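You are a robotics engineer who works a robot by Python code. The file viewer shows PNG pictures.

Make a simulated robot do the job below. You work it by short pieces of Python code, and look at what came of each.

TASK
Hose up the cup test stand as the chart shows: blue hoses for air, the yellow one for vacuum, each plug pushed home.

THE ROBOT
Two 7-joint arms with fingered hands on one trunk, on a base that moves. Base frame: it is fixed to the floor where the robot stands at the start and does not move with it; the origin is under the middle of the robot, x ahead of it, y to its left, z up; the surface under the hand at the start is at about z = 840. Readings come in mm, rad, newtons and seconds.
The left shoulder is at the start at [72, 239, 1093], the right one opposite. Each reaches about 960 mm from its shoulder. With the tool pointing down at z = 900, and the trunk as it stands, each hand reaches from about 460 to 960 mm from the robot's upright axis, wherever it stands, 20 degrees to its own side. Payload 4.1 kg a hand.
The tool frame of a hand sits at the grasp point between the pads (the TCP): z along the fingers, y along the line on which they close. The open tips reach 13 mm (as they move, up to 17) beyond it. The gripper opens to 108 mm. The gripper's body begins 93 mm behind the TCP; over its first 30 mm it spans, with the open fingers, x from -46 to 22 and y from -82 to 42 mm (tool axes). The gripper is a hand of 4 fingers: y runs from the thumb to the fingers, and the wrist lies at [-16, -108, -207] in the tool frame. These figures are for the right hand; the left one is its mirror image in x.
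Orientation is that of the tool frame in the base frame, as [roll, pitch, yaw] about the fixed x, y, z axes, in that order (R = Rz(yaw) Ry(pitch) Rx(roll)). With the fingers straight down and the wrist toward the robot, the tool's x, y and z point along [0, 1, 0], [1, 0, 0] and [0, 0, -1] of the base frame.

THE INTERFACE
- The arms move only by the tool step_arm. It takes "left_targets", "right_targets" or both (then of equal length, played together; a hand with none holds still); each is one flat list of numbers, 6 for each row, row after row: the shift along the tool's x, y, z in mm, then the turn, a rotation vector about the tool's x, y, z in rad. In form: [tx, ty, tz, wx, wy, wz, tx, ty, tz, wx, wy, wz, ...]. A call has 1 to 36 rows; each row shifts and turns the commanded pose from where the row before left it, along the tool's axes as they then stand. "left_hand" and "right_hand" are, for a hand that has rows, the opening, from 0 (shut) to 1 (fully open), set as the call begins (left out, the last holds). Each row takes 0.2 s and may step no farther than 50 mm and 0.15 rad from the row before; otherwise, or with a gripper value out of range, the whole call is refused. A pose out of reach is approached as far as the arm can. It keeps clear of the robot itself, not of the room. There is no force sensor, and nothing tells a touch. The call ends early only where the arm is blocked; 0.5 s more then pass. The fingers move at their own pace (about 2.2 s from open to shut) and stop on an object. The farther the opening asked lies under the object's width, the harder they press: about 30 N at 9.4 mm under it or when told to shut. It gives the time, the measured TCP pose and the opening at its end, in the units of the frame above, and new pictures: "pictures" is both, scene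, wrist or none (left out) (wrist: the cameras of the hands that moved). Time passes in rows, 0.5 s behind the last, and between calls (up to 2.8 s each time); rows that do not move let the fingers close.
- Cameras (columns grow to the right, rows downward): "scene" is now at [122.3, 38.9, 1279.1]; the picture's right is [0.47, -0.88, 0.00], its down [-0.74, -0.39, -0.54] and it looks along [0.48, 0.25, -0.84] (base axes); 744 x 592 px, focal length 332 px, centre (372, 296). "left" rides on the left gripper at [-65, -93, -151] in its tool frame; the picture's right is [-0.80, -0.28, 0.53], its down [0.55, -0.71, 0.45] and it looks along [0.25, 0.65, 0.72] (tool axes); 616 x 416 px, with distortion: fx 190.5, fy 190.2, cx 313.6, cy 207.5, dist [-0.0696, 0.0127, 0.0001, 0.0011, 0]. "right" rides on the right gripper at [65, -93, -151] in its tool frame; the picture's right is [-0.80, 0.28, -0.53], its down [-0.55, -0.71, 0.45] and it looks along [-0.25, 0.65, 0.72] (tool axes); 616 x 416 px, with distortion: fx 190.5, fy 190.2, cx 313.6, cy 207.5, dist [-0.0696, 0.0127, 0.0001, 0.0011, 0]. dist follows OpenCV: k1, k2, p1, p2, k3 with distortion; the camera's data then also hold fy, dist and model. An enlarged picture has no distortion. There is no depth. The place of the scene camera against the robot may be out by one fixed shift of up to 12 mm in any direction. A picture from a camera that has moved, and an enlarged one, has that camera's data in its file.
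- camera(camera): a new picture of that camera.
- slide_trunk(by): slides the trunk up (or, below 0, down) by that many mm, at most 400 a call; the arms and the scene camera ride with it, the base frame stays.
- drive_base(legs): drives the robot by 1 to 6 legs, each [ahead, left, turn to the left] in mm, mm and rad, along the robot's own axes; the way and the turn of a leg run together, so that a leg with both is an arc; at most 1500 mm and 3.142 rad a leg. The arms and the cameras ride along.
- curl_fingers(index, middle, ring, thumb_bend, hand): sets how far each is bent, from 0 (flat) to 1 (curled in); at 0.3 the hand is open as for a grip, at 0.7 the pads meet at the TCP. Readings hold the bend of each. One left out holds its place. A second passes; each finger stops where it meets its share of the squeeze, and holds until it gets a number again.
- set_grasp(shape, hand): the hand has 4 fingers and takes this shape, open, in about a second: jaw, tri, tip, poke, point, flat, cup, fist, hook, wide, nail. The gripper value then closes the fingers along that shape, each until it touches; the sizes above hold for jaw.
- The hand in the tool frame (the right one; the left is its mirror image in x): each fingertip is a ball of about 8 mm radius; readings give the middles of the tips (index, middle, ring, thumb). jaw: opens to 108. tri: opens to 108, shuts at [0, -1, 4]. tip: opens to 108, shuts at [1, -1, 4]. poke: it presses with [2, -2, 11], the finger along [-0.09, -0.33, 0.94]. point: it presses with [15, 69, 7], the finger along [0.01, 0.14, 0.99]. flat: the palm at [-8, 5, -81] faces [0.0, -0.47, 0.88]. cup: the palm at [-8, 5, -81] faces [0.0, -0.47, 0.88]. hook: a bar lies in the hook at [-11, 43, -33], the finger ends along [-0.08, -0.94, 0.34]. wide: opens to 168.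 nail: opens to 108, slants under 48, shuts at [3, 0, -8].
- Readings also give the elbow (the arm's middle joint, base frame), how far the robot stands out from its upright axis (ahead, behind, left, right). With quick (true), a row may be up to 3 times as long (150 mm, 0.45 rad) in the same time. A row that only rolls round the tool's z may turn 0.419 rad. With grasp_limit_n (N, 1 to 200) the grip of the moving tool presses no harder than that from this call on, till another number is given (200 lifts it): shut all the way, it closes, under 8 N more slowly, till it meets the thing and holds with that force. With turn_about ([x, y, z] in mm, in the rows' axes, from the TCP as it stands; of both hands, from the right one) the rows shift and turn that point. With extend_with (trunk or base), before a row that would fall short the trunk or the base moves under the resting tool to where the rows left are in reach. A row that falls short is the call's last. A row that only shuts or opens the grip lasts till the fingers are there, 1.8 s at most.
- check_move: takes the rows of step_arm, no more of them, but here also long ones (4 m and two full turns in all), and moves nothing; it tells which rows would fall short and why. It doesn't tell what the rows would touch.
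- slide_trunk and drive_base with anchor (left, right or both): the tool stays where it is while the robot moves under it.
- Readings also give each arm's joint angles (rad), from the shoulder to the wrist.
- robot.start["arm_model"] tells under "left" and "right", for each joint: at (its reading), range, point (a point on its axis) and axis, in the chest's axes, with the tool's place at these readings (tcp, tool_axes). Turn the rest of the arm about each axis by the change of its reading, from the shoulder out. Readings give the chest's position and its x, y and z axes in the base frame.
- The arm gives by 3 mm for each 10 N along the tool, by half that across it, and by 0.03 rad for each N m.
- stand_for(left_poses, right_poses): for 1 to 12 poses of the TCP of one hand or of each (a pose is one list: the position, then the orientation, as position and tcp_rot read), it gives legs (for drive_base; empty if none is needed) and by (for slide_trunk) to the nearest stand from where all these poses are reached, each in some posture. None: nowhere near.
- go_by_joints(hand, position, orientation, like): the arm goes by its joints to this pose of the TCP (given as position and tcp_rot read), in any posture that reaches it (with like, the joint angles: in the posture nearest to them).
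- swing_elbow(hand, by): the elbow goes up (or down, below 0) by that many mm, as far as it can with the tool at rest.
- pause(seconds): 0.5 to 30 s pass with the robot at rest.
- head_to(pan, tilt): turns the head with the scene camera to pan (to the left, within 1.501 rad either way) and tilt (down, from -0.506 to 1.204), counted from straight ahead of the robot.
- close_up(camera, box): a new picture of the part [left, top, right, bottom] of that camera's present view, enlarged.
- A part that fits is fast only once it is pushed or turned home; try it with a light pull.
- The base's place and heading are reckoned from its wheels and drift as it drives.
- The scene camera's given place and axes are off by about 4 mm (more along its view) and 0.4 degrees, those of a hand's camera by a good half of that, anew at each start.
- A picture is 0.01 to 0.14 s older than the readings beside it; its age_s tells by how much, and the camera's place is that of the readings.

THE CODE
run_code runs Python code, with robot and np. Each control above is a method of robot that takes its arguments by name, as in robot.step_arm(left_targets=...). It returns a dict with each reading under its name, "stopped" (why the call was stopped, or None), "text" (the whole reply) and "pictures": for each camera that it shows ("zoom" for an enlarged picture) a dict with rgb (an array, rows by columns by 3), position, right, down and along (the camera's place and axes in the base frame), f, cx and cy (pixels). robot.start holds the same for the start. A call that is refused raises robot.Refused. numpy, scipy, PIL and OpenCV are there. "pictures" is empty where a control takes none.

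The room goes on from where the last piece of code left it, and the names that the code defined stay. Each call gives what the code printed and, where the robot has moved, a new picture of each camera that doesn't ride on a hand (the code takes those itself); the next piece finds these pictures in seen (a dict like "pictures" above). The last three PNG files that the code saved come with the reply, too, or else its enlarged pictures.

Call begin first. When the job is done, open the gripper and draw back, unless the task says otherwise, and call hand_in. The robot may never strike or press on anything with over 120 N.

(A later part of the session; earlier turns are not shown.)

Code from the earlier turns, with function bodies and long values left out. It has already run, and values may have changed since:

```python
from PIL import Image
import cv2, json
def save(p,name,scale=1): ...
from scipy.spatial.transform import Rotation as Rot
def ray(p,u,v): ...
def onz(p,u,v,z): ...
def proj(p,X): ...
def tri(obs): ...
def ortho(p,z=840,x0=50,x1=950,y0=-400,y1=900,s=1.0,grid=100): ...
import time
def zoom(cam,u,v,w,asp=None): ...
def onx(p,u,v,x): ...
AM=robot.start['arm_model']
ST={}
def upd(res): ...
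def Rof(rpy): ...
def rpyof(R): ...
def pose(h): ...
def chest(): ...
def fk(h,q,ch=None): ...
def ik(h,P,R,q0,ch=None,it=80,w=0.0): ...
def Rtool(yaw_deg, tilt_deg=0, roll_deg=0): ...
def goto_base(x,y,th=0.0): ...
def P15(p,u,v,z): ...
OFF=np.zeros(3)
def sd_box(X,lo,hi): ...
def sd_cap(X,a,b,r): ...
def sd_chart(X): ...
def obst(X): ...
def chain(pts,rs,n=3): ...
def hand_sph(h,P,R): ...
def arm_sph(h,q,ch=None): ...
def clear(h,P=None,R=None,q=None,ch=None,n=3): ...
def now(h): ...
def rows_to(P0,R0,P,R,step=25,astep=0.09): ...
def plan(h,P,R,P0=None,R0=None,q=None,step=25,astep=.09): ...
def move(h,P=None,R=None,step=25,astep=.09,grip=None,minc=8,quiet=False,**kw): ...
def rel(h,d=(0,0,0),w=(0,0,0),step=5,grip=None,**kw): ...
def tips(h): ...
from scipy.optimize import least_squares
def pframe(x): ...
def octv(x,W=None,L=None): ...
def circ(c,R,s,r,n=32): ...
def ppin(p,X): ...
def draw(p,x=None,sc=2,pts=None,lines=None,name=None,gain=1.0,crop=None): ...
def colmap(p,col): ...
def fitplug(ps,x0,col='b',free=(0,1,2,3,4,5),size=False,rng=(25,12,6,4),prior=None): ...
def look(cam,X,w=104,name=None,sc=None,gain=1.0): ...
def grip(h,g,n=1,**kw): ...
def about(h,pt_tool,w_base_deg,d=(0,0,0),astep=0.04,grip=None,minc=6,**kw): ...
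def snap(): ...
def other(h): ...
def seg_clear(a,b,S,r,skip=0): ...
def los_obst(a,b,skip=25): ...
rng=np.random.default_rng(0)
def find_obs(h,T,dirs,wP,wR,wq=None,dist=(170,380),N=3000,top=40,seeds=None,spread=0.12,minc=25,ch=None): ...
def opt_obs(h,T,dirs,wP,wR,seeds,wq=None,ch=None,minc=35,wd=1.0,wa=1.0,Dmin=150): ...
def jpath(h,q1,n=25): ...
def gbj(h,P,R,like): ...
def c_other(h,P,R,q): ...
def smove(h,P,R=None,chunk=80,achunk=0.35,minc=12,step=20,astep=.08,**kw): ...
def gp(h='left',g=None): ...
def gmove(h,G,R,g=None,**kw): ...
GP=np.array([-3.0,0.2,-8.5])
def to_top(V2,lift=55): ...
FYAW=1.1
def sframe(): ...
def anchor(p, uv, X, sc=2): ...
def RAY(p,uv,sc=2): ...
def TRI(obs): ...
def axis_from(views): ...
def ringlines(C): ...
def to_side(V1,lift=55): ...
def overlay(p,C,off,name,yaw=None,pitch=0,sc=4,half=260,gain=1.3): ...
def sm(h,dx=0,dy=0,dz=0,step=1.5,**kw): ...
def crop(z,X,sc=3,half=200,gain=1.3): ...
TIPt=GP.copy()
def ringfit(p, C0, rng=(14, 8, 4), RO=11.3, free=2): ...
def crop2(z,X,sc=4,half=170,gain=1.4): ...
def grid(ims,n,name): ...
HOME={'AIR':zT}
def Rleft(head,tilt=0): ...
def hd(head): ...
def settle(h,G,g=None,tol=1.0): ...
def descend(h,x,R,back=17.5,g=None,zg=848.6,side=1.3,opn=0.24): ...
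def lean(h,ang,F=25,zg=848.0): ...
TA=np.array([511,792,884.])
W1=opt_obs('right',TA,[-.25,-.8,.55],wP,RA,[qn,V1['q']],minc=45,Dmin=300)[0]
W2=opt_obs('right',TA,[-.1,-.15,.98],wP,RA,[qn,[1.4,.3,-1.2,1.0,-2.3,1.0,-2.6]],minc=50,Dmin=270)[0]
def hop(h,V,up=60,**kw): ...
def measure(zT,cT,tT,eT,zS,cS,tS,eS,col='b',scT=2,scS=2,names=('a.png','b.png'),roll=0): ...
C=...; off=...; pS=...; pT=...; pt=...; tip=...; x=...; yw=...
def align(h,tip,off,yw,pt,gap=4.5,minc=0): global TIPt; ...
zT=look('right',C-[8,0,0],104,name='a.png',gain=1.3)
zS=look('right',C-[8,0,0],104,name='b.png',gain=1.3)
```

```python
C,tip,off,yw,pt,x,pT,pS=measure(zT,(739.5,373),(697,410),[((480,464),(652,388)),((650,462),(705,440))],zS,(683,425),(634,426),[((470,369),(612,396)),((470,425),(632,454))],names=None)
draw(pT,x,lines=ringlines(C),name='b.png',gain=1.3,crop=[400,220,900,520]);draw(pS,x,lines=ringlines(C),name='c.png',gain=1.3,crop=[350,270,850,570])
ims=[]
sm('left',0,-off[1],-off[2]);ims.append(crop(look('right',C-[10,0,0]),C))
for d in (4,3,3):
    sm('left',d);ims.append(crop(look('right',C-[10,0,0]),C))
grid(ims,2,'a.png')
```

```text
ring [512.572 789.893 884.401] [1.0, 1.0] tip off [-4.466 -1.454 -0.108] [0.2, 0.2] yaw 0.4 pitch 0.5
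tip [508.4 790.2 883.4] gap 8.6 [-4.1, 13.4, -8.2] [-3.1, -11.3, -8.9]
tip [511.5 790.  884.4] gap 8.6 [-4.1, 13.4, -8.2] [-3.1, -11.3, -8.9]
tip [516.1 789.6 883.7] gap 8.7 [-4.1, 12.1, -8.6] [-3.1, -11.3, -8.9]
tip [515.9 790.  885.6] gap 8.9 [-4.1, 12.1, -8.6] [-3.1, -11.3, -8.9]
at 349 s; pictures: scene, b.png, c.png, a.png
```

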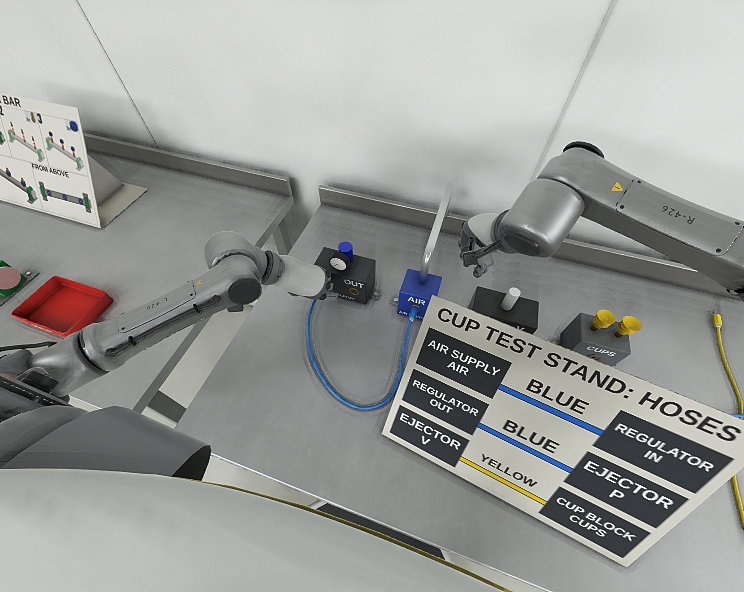

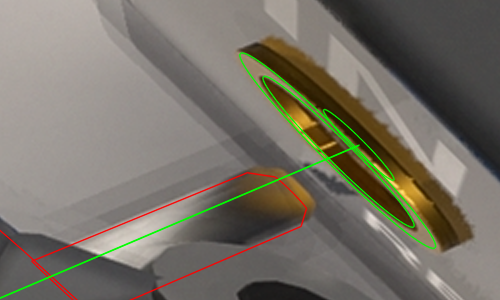

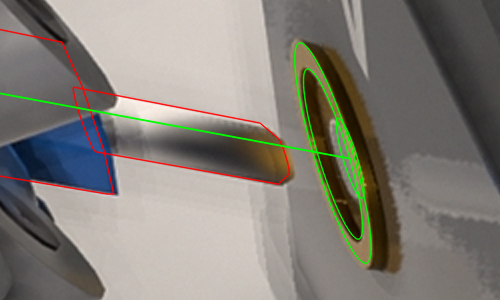

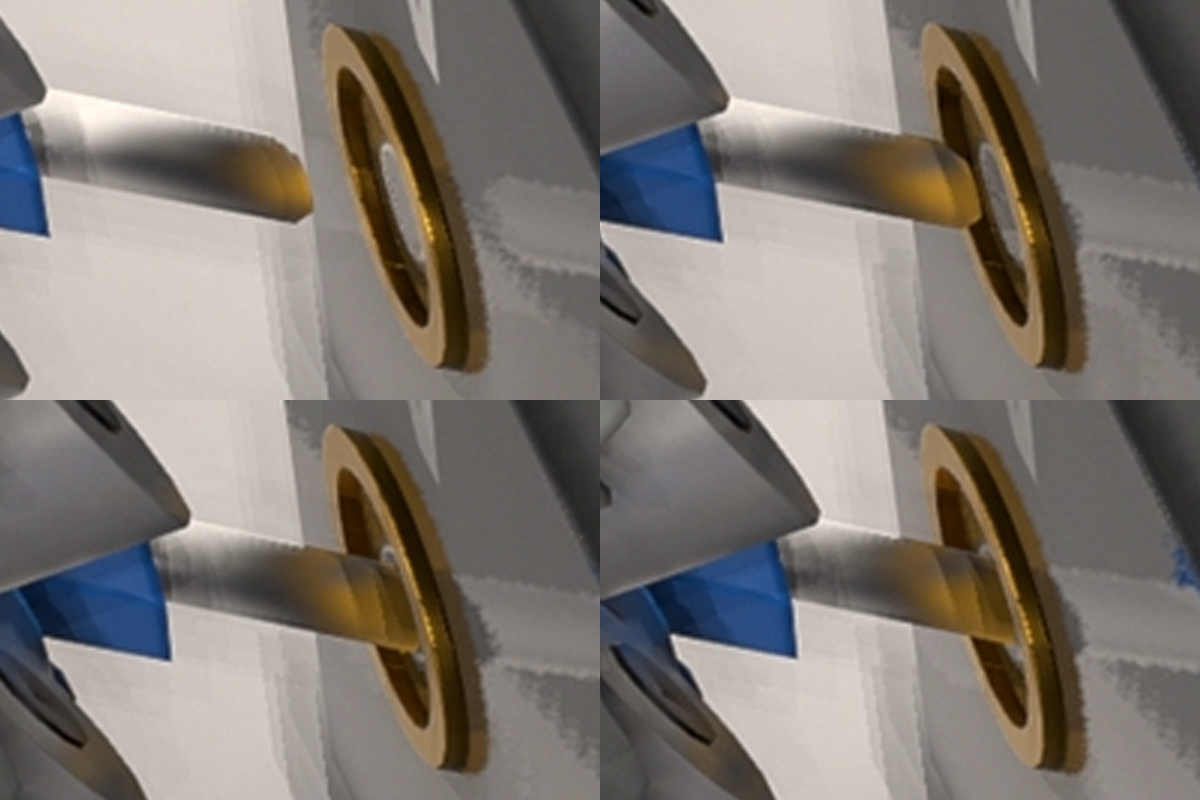

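```python
ims=[]
for d in (2.5,2.5):
    sm('left',d);ims.append(crop(look('right',C-[10,0,0]),C))
grid(ims,2,'a.png');z1=look('left',gp(),name='c.png')
```

```text
tip [518.6 788.7 884.4] gap 8.4 [-4.1, 12.1, -8.6] [-3.1, -11.3, -8.9]
tip [520.7 790.2 885.3] gap 8.3 [-4.2, 12.1, -8.0] [-3.1, -11.3, -8.9]
at 350 s; pictures: scene, a.png, c.png
```

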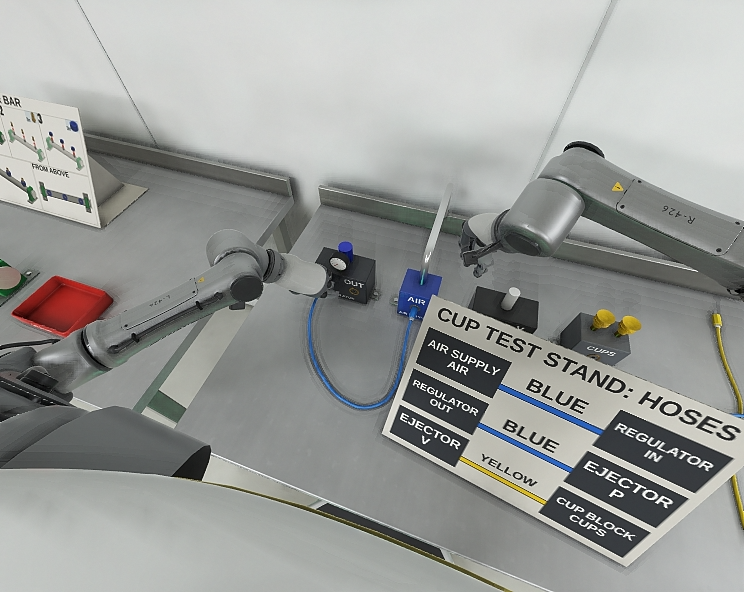

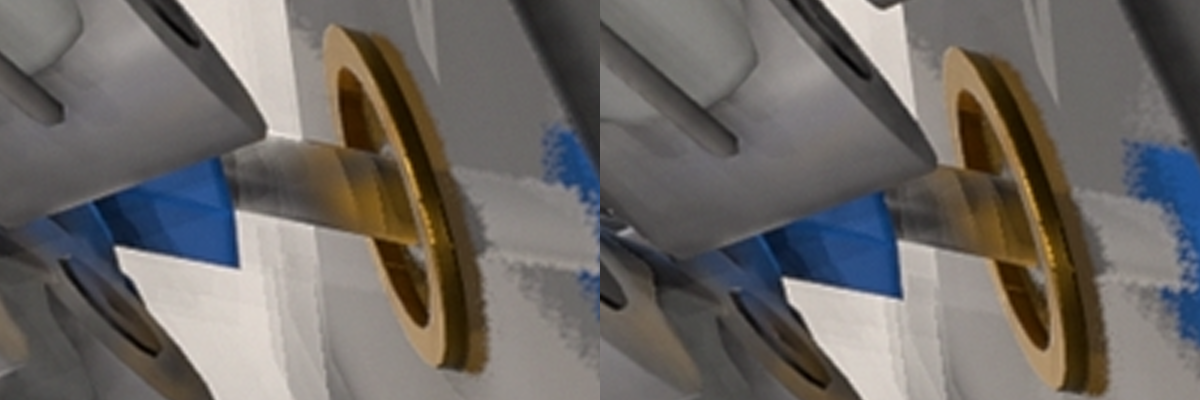

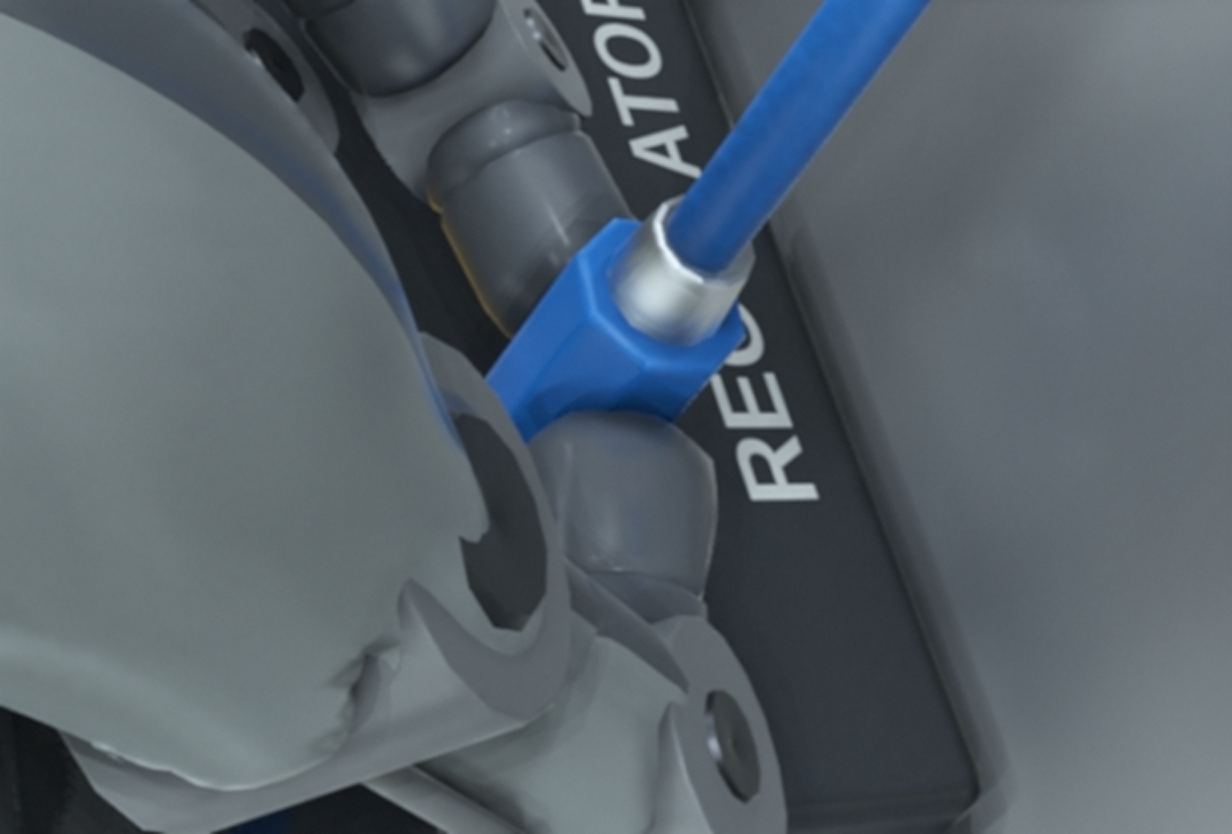

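```python
grip('left',0.0,1,grasp_limit_n=6)
about('left',GP,[0,-17,0],minc=-20,astep=.03)
grip('left',0.0,2,grasp_limit_n=30)
TIPt=GP.copy();print(gp(),now('left'))
ims=[crop(look('right',C-[10,0,0]),C)]
for d in (3,3,3,3,2):
    sm('left',d);ims.append(crop(look('right',C-[10,0,0]),C))
grid(ims,3,'a.png');z1=look('left',gp(),name='c.png')
```

```text
left gap 8.8 [-3.3, 13.1, -8.2] [-3.1, -11.3, -8.9] [494.8 794.7 878.9]
left gap 7.8 [-2.9, 13.8, -7.5] [-2.0, -10.7, -9.4] [495.9 795.3 881.6]
[487.565 794.456 884.932] [('hand-reg', 8), ('arm-table', 129), ('hand-air', 130)]
tip [489.1 794.  886.3] gap 7.3 [-2.9, 13.8, -7.5] [-2.0, -10.7, -9.4]
tip [490.  793.7 886.1] gap 8.1 [-3.1, 14.5, -7.8] [-2.0, -10.7, -9.4]
tip [492.9 793.9 884.8] gap 7.9 [-3.3, 12.5, -7.3] [-2.0, -10.7, -9.4]
tip [496.2 794.6 884.6] gap 7.8 [-3.3, 12.5, -7.3] [-2.0, -10.7, -9.4]
tip [495.9 794.  886.1] gap 8.9 [-3.3, 12.5, -7.3] [-2.0, -10.7, -9.4]
at 360 s; pictures: scene, a.png, c.png
```

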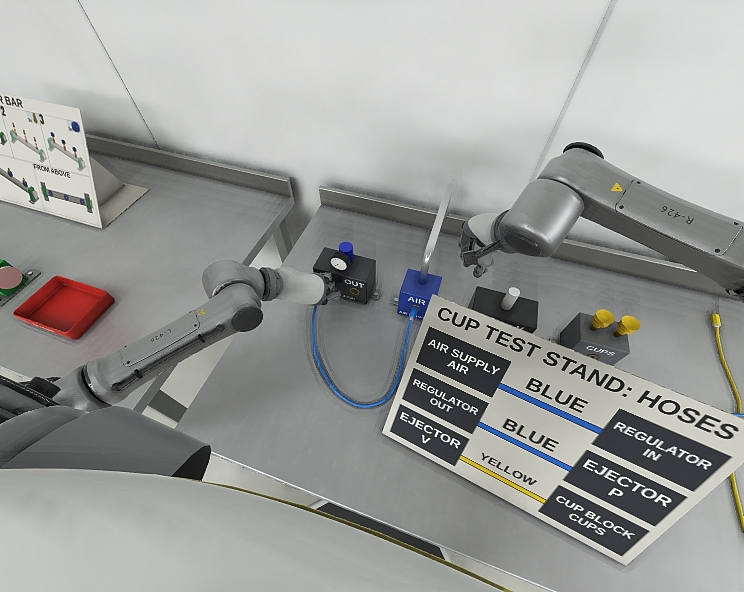

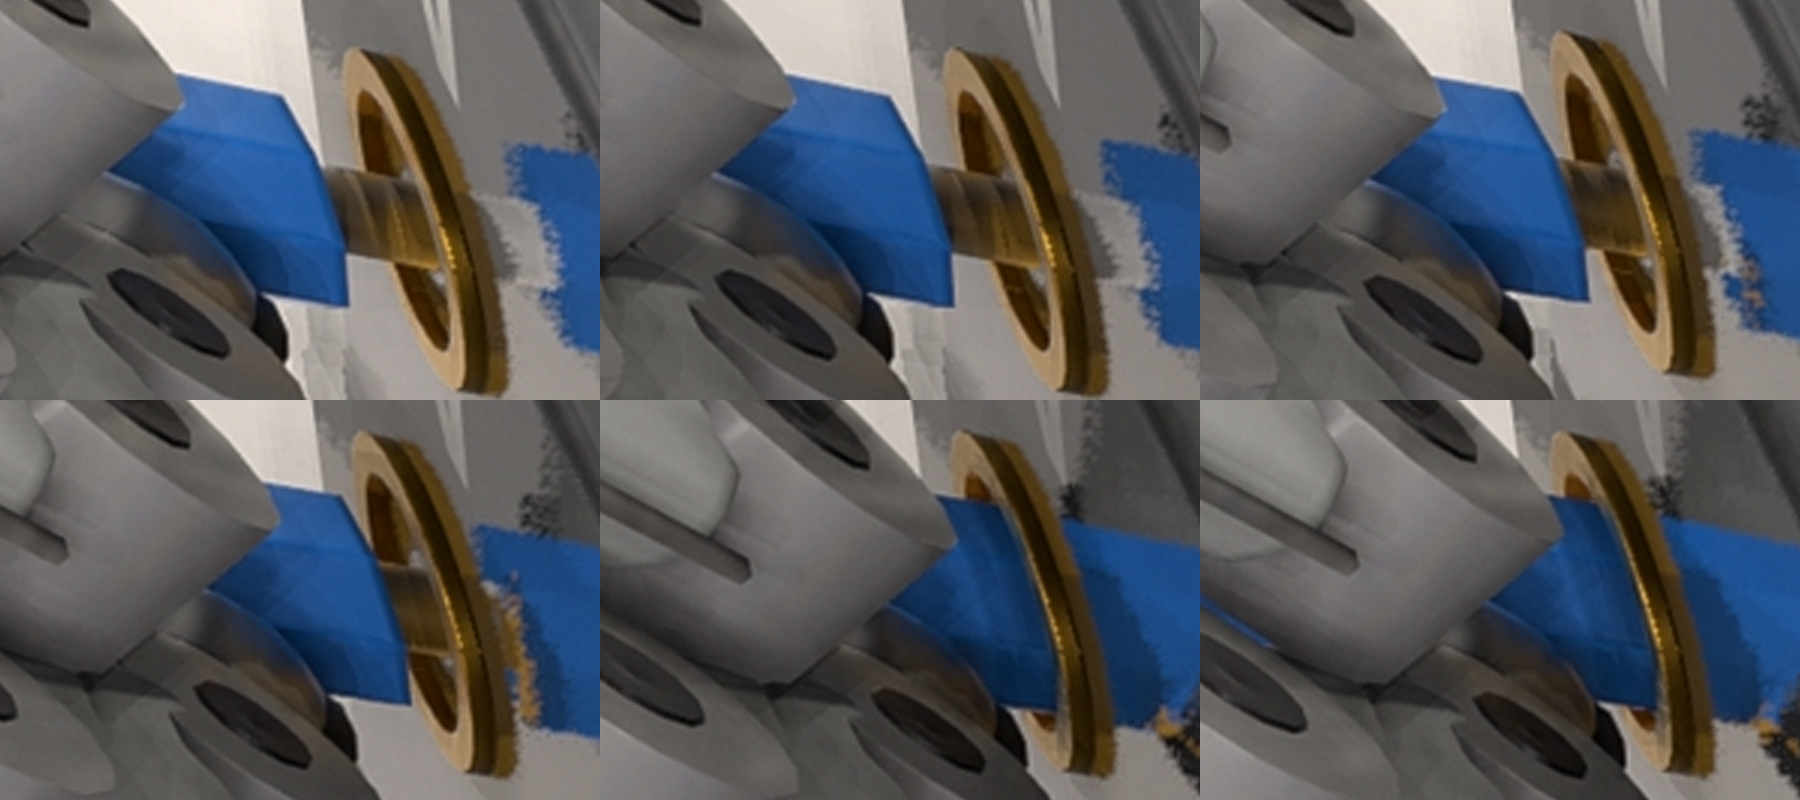

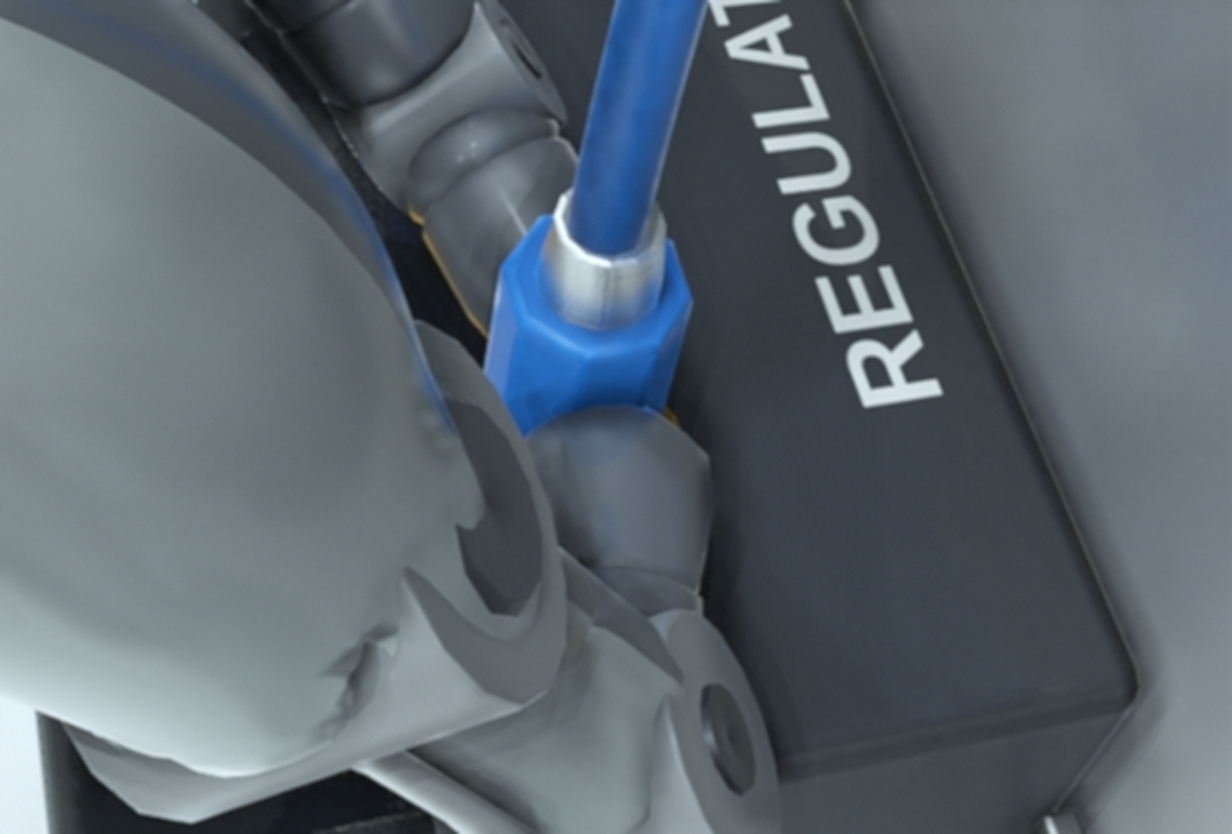

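```python
sm('left',1.5);sm('left',-7.5)
def letgo(h):
    rel(h,[-1,0,0],grip=0.2);rel(h,[-4,0,2]);grip(h,0.25,1)
    rel(h,[-14,0,22],step=6);rel(h,[-20,0,40],step=10);print(now(h))
letgo('left')
zS=look('right',C-[15,0,0],104,name='a.png',gain=1.3)
hop('right',W2,up=50)
zT=look('right',C-[15,0,0],104,name='b.png',gain=1.3);HOME['IN']=zT
```

```text
tip [496.4 794.3 886.2] gap 9.5 [-4.3, 13.1, -8.4] [-2.0, -10.7, -9.4]
tip [495.6 794.1 886.1] gap 7.8 [-2.6, 12.9, -6.7] [-2.0, -10.7, -9.4]
left gap 25.4 [-2.4, 21.4, -7.1] [0.1, -21.5, -9.7] [500.6 795.  884.5]
[('hand-reg', 43), ('hand-air', 148), ('arm-table', 164)]
right at [ 572.7  486.4 1070.1] err [-1.6    1.2   -0.568] [0. 0. 0.] q [ 1.25  0.7  -1.04  1.79 -2.21  1.32 -2.45] [('hand-pipe', 80), ('hand-chart', 98), ('arm-chart', 108)]
right at [ 586.2  658.1 1071.6] err [-1.939 -1.682  0.932] [ 0.2 -0.  -0.1] q [ 1.52  0.1  -1.13  1.16 -2.36  1.66 -2.26] [('hand-pipe', 86), ('hand-reg', 115), ('arm-chart', 133)]
right at [ 591.7  659.  1019.5] err [ 3.561 -0.782 -1.168] [ 0.1  0.  -0.1] q [ 1.46  0.07 -1.19  1.11 -2.4   1.58 -2.24] [('hand-pipe', 65), ('hand-reg', 81), ('hand-air', 99)]
at 373 s; pictures: scene, a.png, b.png
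```

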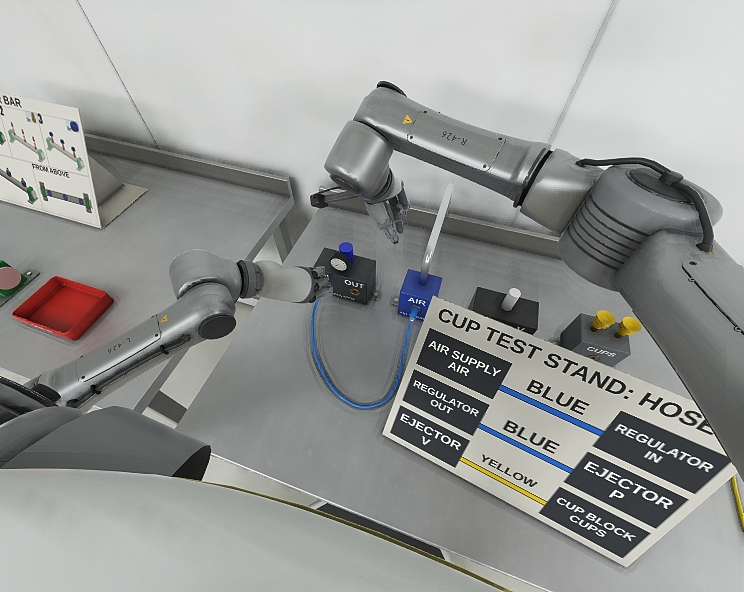

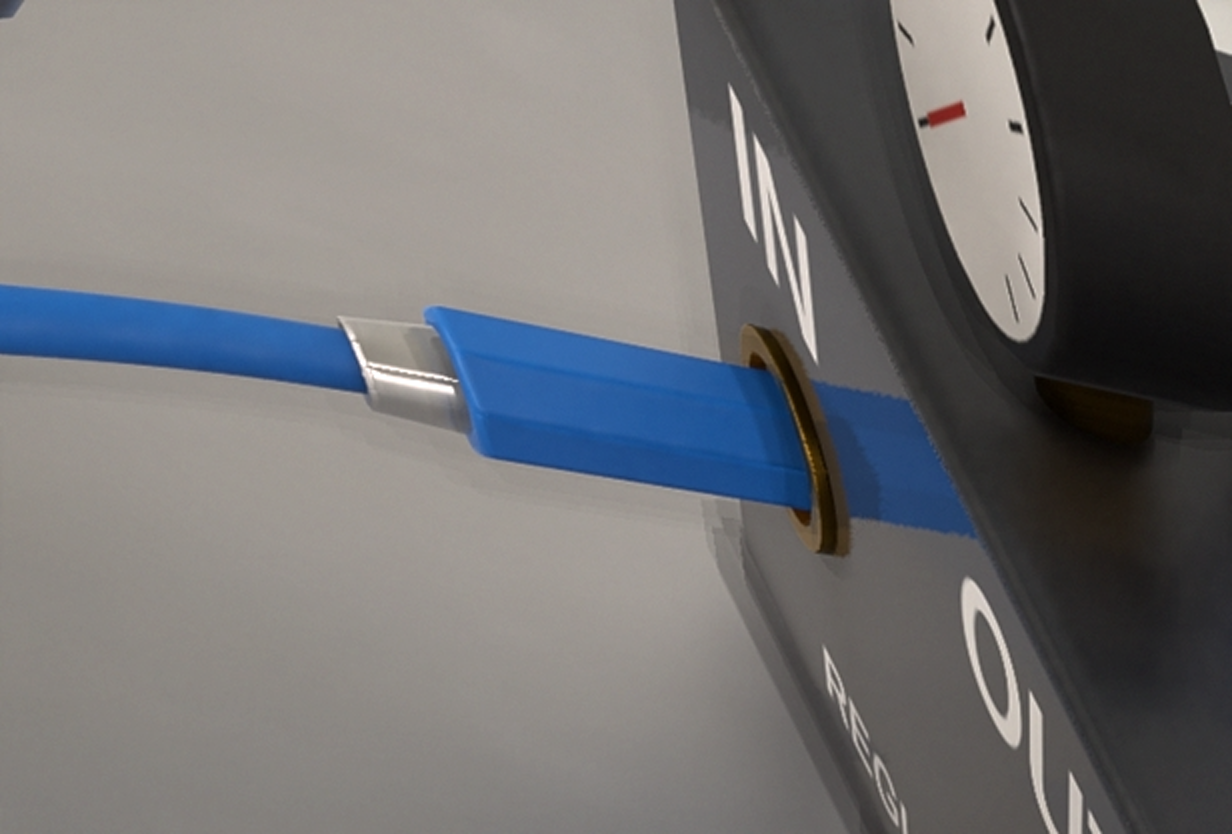

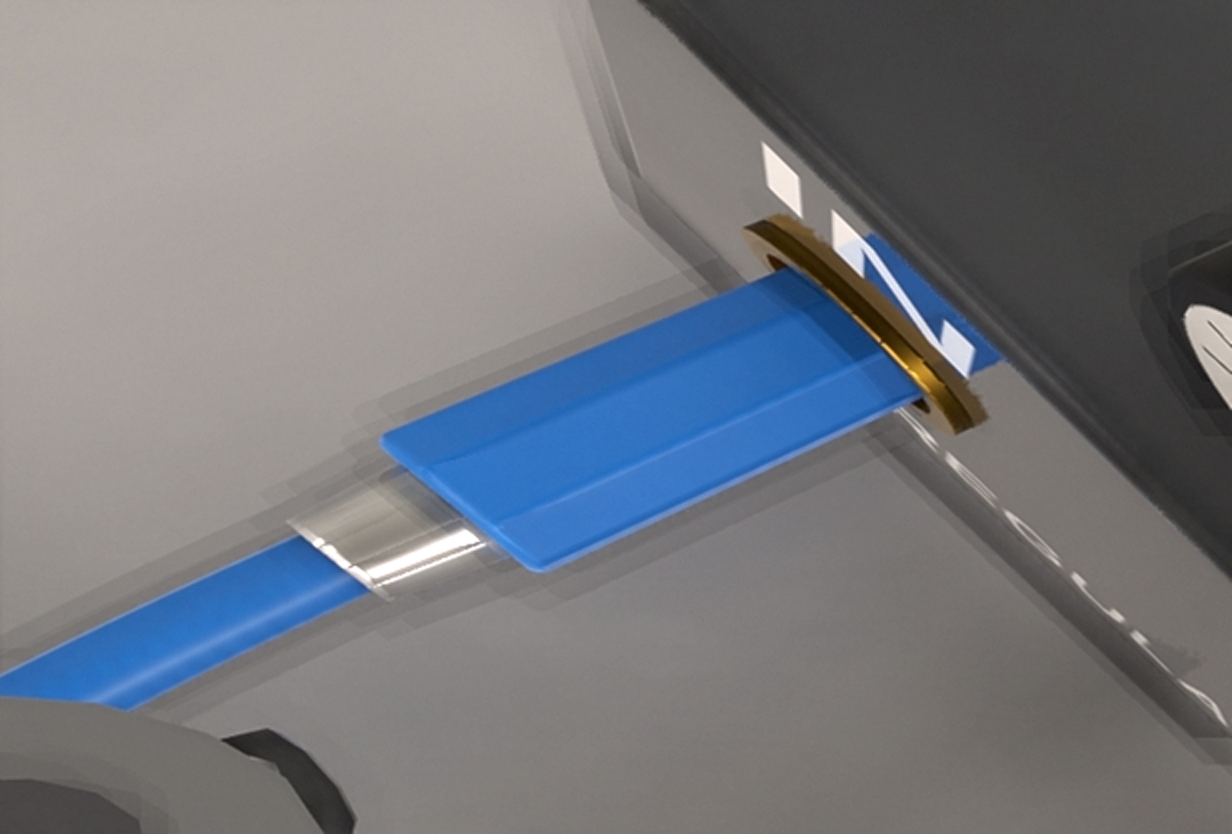

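```python
def chest_at(x,y,z): return (np.array([x+5,y+3,z],float),np.eye(3))
def RB(head,tilt=0): return Rtool(head+90,-tilt)   # left hand, pin toward the index side; tilt>0 leans back
print(RB(0,10))
def best_q(h,P,R,ch,seed,n=12):
    lim=np.array(AM[h]['range']);out=[]
    for s3 in np.linspace(-2.0,0.3,n):
        s=np.array(seed,float);s[2]=s3;s[0]=seed[0]-(s3-seed[2])*0.6
        q,e=ik(h,P,R,s,ch)
        if e<2e-3:
            m=np.minimum(q-lim[:,0],lim[:,1]-q).min();out.append((q,clear(h,None,None,q,ch)[0],round(m,2)))
    return out
for nm,ys,xs in(('P',431,520),('V',359,521),('CUPS',198,524)):
  for by in (30,150,300):
    R=RB(1,0);P=np.array([xs-16-20-8,ys,885.])-R@GP;ch=chest_at(-20,by,1380)
    o=best_q('left',P,R,ch,[1.2,.4,-.9,1.7,1.5,-1.7,1.8])
    o=[t for t in o if t[2]>0.1]
    print(nm,by,clear('left',P,R)[:2],[ (t[0].round(1).tolist(),t[1],t[2]) for t in sorted(o,key=lambda t:-t[1][1])[:2]])
```

```text
[[-0.985  0.     0.174]
 [ 0.     1.    -0.   ]
 [-0.174  0.    -0.985]]
P 30 [('hand-ej', 21), ('hand-chart', 34)] [([0.8, 1.0, -1.5, 1.9, 0.7, -1.7, 2.9], ('arm-chart', -22), np.float64(0.14)), ([0.6, 1.0, -1.3, 1.9, 0.7, -1.8, 2.8], ('arm-chart', -37), np.float64(0.24))]
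P 150 [('hand-ej', 21), ('hand-chart', 34)] []
P 300 [('hand-ej', 21), ('hand-chart', 34)] []
V 30 [('hand-ej', 24), ('hand-cup', 40)] [([0.7, 0.9, -1.4, 1.9, 0.7, -1.9, 2.9], ('arm-chart', -30), np.float64(0.12))]
V 150 [('hand-ej', 24), ('hand-cup', 40)] []
V 300 [('hand-ej', 24), ('hand-cup', 40)] []
CUPS 30 [('hand-cup', 20), ('hand-chart', 71)] []
CUPS 150 [('hand-cup', 20), ('hand-chart', 71)] []
CUPS 300 [('hand-cup', 20), ('hand-chart', 71)] []
at 373 s; pictures: none, as the robot has not moved
```

```python
def RBr(head,tilt=0): return Rtool(head-90,tilt)    # right hand, pin toward the index side
def RAr(head,tilt=0): return Rtool(head+90,-tilt)   # right hand, pin toward the ring side
GPr=GP*[-1,1,1]
def chest_at(x,y,z,th=0): return (np.array([x+5,y+3,z],float),Rot.from_euler('z',th).as_matrix())
def posture(h,P,R,bx=(-200,-10),by=(30,560),bz=(1150,1420),n=14,th=(0,0),seeds=None):
    lim=np.array(AM[h]['range']);out=[];hp=lambda v:np.maximum(v,0)
    lo=np.r_[lim[:,0]+.02,bx[0],by[0],bz[0],th[0]-1e-3];hi=np.r_[lim[:,1]-.02,bx[1],by[1],bz[1],th[1]+1e-3];sc=np.r_[np.ones(7),300,300,300,1]
    def f(v,info=False):
        q=v[:7];ch=chest_at(*v[7:]);p,Rc,pts,axs=fk(h,q,ch)
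        A=np.array(chain([pts[1],pts[3]],[70,65],5)+chain([pts[3],pts[4],pts[5]],[65,58,55],4)+[np.r_[pts[5]+axs[5]*40,45],np.r_[pts[5]-axs[5]*40,45]])
        d=sd_chart(A[:,:3]-OFF)-A[:,3];m=np.minimum(q-lim[:,0],lim[:,1]-q)
        e=np.r_[(p-P)/5,Rot.from_matrix(R@Rc.T).as_rotvec()*60]
        if info:return np.linalg.norm(e),d.min(),m.min()
        return np.r_[e,hp(70-d)/40,hp(.4-m)*4,hp(.7-q[3])*4]
    for i in range(n):
        s=np.r_[rng.uniform(.5,1.8),rng.uniform(0,1.3),rng.uniform(-1.8,0),rng.uniform(1,2),rng.uniform(-2.5,2.5),rng.choice([-1.3,1.3]),rng.uniform(-2.5,2.5),np.mean(bx),rng.uniform(*by),bz[1]-30,np.mean(th)]
        if seeds is not None and i<len(seeds):s[:7]=seeds[i]
        r=least_squares(f,np.clip(s,lo+1e-4,hi-1e-4),bounds=(lo,hi),x_scale=sc,max_nfev=40);e,d,m=f(r.x,True)
        if e<.3:out.append((r.cost,r.x,d,m))
    out.sort(key=lambda t:t[0])
    for c,v,d,m in out[:3]:print('  ',round(c,2),v[:7].round(2),v[7:].round(1),int(d),round(m,2))
    return out
t=time.time()
G=np.array([520-16-20-8,431,885.])
for nm,h,R,g in(('leftB','left',RB(1,0),GP),('rightB','right',RBr(1,0),GPr),('rightA20','right',RAr(1,20),GPr),('leftA15','left',Rleft(1,15),GP)):
    P=G-R@g;print(nm,clear(h,P,R));posture(h,P,R)
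print(time.time()-t)
```

```text
leftB [('hand-ej', 21), ('hand-chart', 34), ('hand-gus', 41)]
   8.27 [ 0.73  0.55 -1.03  1.03  0.49 -1.59  2.25] [-199.9   38.  1420.     0. ] -34 0.42
   8.68 [ 0.68 -0.12  0.24  1.    2.32  1.66 -1.54] [-200.   224.9 1420.     0. ] -38 0.28
   8.91 [ 0.75 -0.11 -0.31  0.65 -0.36 -1.66  2.1 ] [-200.   259.8 1420.     0. ] -39 0.29
rightB [('hand-chart', 2), ('hand-pipe', 21), ('hand-ej', 27)]
rightA20 [('hand-chart', 0), ('hand-ej', 18), ('hand-gus', 48)]
leftA15 [('hand-chart', -13), ('hand-ej', 13), ('hand-gus', 42)]
33.56805968284607
at 373 s; pictures: none, as the robot has not moved
```

```python
wrap=lambda a:(np.array(a)+np.pi)%(2*np.pi)-np.pi
def ik_fix(h,P,R,q0,ch,fix=2,it=40):
    q=np.array(q0,float);idx=[i for i in range(7) if i!=fix]
    for k in range(it):
        p,Rc,pts,axs=fk(h,q,ch);e=np.r_[(P-p)/300,Rot.from_matrix(R@Rc.T).as_rotvec()]
        if np.linalg.norm(e)<3e-4:break
        J=np.vstack([np.cross(axs,p-pts).T/300,axs.T])[:,idx];dq=J.T@np.linalg.solve(J@J.T+1e-3*np.eye(6),e);n=np.abs(dq).max()
        if n>.4:dq*=.4/n
        q[idx]+=dq
    return q,np.linalg.norm(e)
def scan(h,P,R,ch):
    lim=np.array(AM[h]['range']);out=[];q=np.array([.8,.7,-.6,1.6,1.5,-1.2,0.])
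    for q3 in np.arange(-.4,-2.5,-.2):
        q[2]=q3;q1,e=ik_fix(h,P,R,q,ch)
        if e>2e-3:continue
        q=q1
        for qq in (q.copy(),q+[0,0,0,0,np.pi,-2*q[5],np.pi]):
            qq=wrap(qq);m=np.minimum(qq-lim[:,0],lim[:,1]-qq).min()
            if m>0.08:
                S,r=arm_sph(h,qq,ch);out.append((int((sd_chart(S-OFF)-r).min()),round(float(m),2),qq.round(2).tolist()))
    return out
t=time.time()
for nm,h,R,g in(('leftB','left',RB(1,0),GP),('rightB','right',RBr(1,0),GPr),('rightA20','right',RAr(1,20),GPr)):
    P=G-R@g;print(nm,clear(h,P,R))
    for by in (30,200,370,540):
        o=scan(h,P,R,chest_at(-20,by,1420));o.sort(key=lambda t:-t[0]-40*min(t[1],.3));print('  ',by,o[:2])
print(time.time()-t)
```

```text
leftB [('hand-ej', 21), ('hand-chart', 34), ('hand-gus', 41)]
   30 [(-13, 0.12, [0.77, 0.99, -1.6, 1.84, 0.72, -1.58, 2.88]), (-28, 0.22, [0.63, 0.97, -1.4, 1.82, 0.64, -1.67, 2.78])]
   200 [(0, 0.16, [1.46, 0.43, -2.4, 1.85, 1.28, -1.14, -2.85]), (0, 0.08, [1.32, 0.55, -2.2, 1.84, 1.18, -1.34, -2.92])]
   370 [(0, 0.11, [1.46, 0.12, -2.2, 1.59, 1.53, -1.3, -2.89]), (0, 0.1, [1.61, -0.02, -2.4, 1.58, 1.74, -1.06, -2.91])]
   540 [(-39, 0.16, [1.04, -0.22, -1.6, 0.97, -2.09, 1.85, -0.05]), (-42, 0.18, [1.19, -0.22, -1.8, 0.99, -1.82, 1.71, 0.02])]
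rightB [('hand-chart', 2), ('hand-pipe', 21), ('hand-ej', 27)]
   30 []
   200 []
   370 [(-24, 0.31, [1.34, -0.1, -2.0, 1.26, -1.64, 1.53, 0.12]), (-24, 0.28, [1.18, -0.05, -1.8, 1.25, -1.87, 1.72, 0.08])]
   540 [(-24, 0.47, [1.25, 0.35, -2.0, 1.71, -1.9, 1.54, 0.2]), (-24, 0.37, [1.42, 0.26, -2.2, 1.71, -1.75, 1.32, 0.26])]
rightA20 [('hand-chart', 0), ('hand-ej', 18), ('hand-gus', 48)]
   30 []
   200 [(73, 0.17, [1.47, -0.09, -2.4, 1.16, 2.68, 0.25, -1.09]), (2, 0.47, [1.18, 0.06, -2.0, 1.31, 0.21, -0.42, 0.86])]
   370 [(82, 0.17, [1.42, 0.29, -2.4, 1.49, 2.39, 0.38, -1.12]), (37, 0.16, [1.26, 0.41, -2.2, 1.55, 2.71, 0.35, -1.67])]
   540 [(92, 0.17, [1.36, 0.65, -2.4, 1.57, 1.78, 0.34, -0.79]), (78, 0.37, [1.24, 0.74, -2.2, 1.57, 1.77, 0.19, -0.92])]
0.9532041549682617
at 373 s; pictures: none, as the robot has not moved
```

```python
def arm_pts(pts,axs):
    # foot of the j5 axis on the j6 axis
    A=np.stack([axs[4],-axs[5]],1);t=np.linalg.lstsq(A,pts[5]-pts[4],rcond=None)[0];F=pts[4]+t[0]*axs[4];u=F-pts[5];u/=np.linalg.norm(u)
    return np.array(chain([pts[1],pts[3]],[68,62],5)+chain([pts[3],pts[4],F],[62,48,38],4)+[np.r_[pts[5],50],np.r_[pts[5]-u*18,44],np.r_[pts[5]+u*25,48]])
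def arm_sph(h,q,ch=None):
    p,R,pts,axs=fk(h,q,ch);S=arm_pts(pts,axs);return S[:,:3],S[:,3]
HS=np.array(chain([(1,-22,-8),(2,-48,-12),(6,-48,-50),(7,-50,-85)],[9,12,16,18])+chain([(1,22,-8),(2,38,-20),(4,54,-42),(8,28,-92)],[9,10,12,12])
 +chain([(-10,-4,-51),(-10,12,-40),(-10,40,-48),(-10,30,-92)],[9,11,12,11])+chain([(-27,-7,-61),(-27,12,-48),(-28,38,-52),(-28,26,-95)],[9,11,12,11])
 +chain([(-12,10,-105),(-12,-45,-120),(-16,-75,-163),(-16,-108,-207)],[33,38,43,50])+[(65,-93,-151,24),(35,-85,-155,12)])
smove('right',[520,380,1150],Rtool(30,0))
smove('left',[450,760,1150],Rtool(-60,0))
s=upd(robot.head_to(pan=0.1,tilt=0.7))['pictures']['scene']
im=cv2.resize(s['rgb'],None,fx=2,fy=2)
for h in('left','right'):
    for (S,r),col in((hand_sph(h,*pose(h)),(255,0,0)),(arm_sph(h,ST[h+'_joint angles']),(0,160,0))):
        for X,rr in zip(S,r):
            v=X-s['position']
            if v@s['along']<rr+30:continue
            d=v/np.linalg.norm(v);a=np.cross(d,[0,0,1]);a/=np.linalg.norm(a);b=np.cross(d,a);t=np.linspace(0,6.283,24)
            U=proj(s,X+rr*(np.cos(t)[:,None]*a+np.sin(t)[:,None]*b))*2
            cv2.polylines(im,[U.astype(np.int32)],True,col,1,cv2.LINE_AA)
Image.fromarray(im).save('a.png')
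```

```text
right at [ 520.8  379.1 1151.1] err [ 0.8 -0.9  1.1] [ 0.  -0.2 -0.1] q [ 1.18  1.07 -0.85  2.03 -1.92  1.29 -2.47] [('hand-chart', 104), ('arm-chart', 163), ('hand-ej', 172)]
left at [ 449.5  759.1 1147.1] err [-0.5 -0.9 -2.9] [ 0.   0.  -0.5] q [ 0.46  1.11 -0.07  2.41  1.56 -1.47  0.04] [('hand-reg', 179), ('hand-chart', 192), ('hand-pipe', 211)]
at 384 s; pictures: scene, a.png
```

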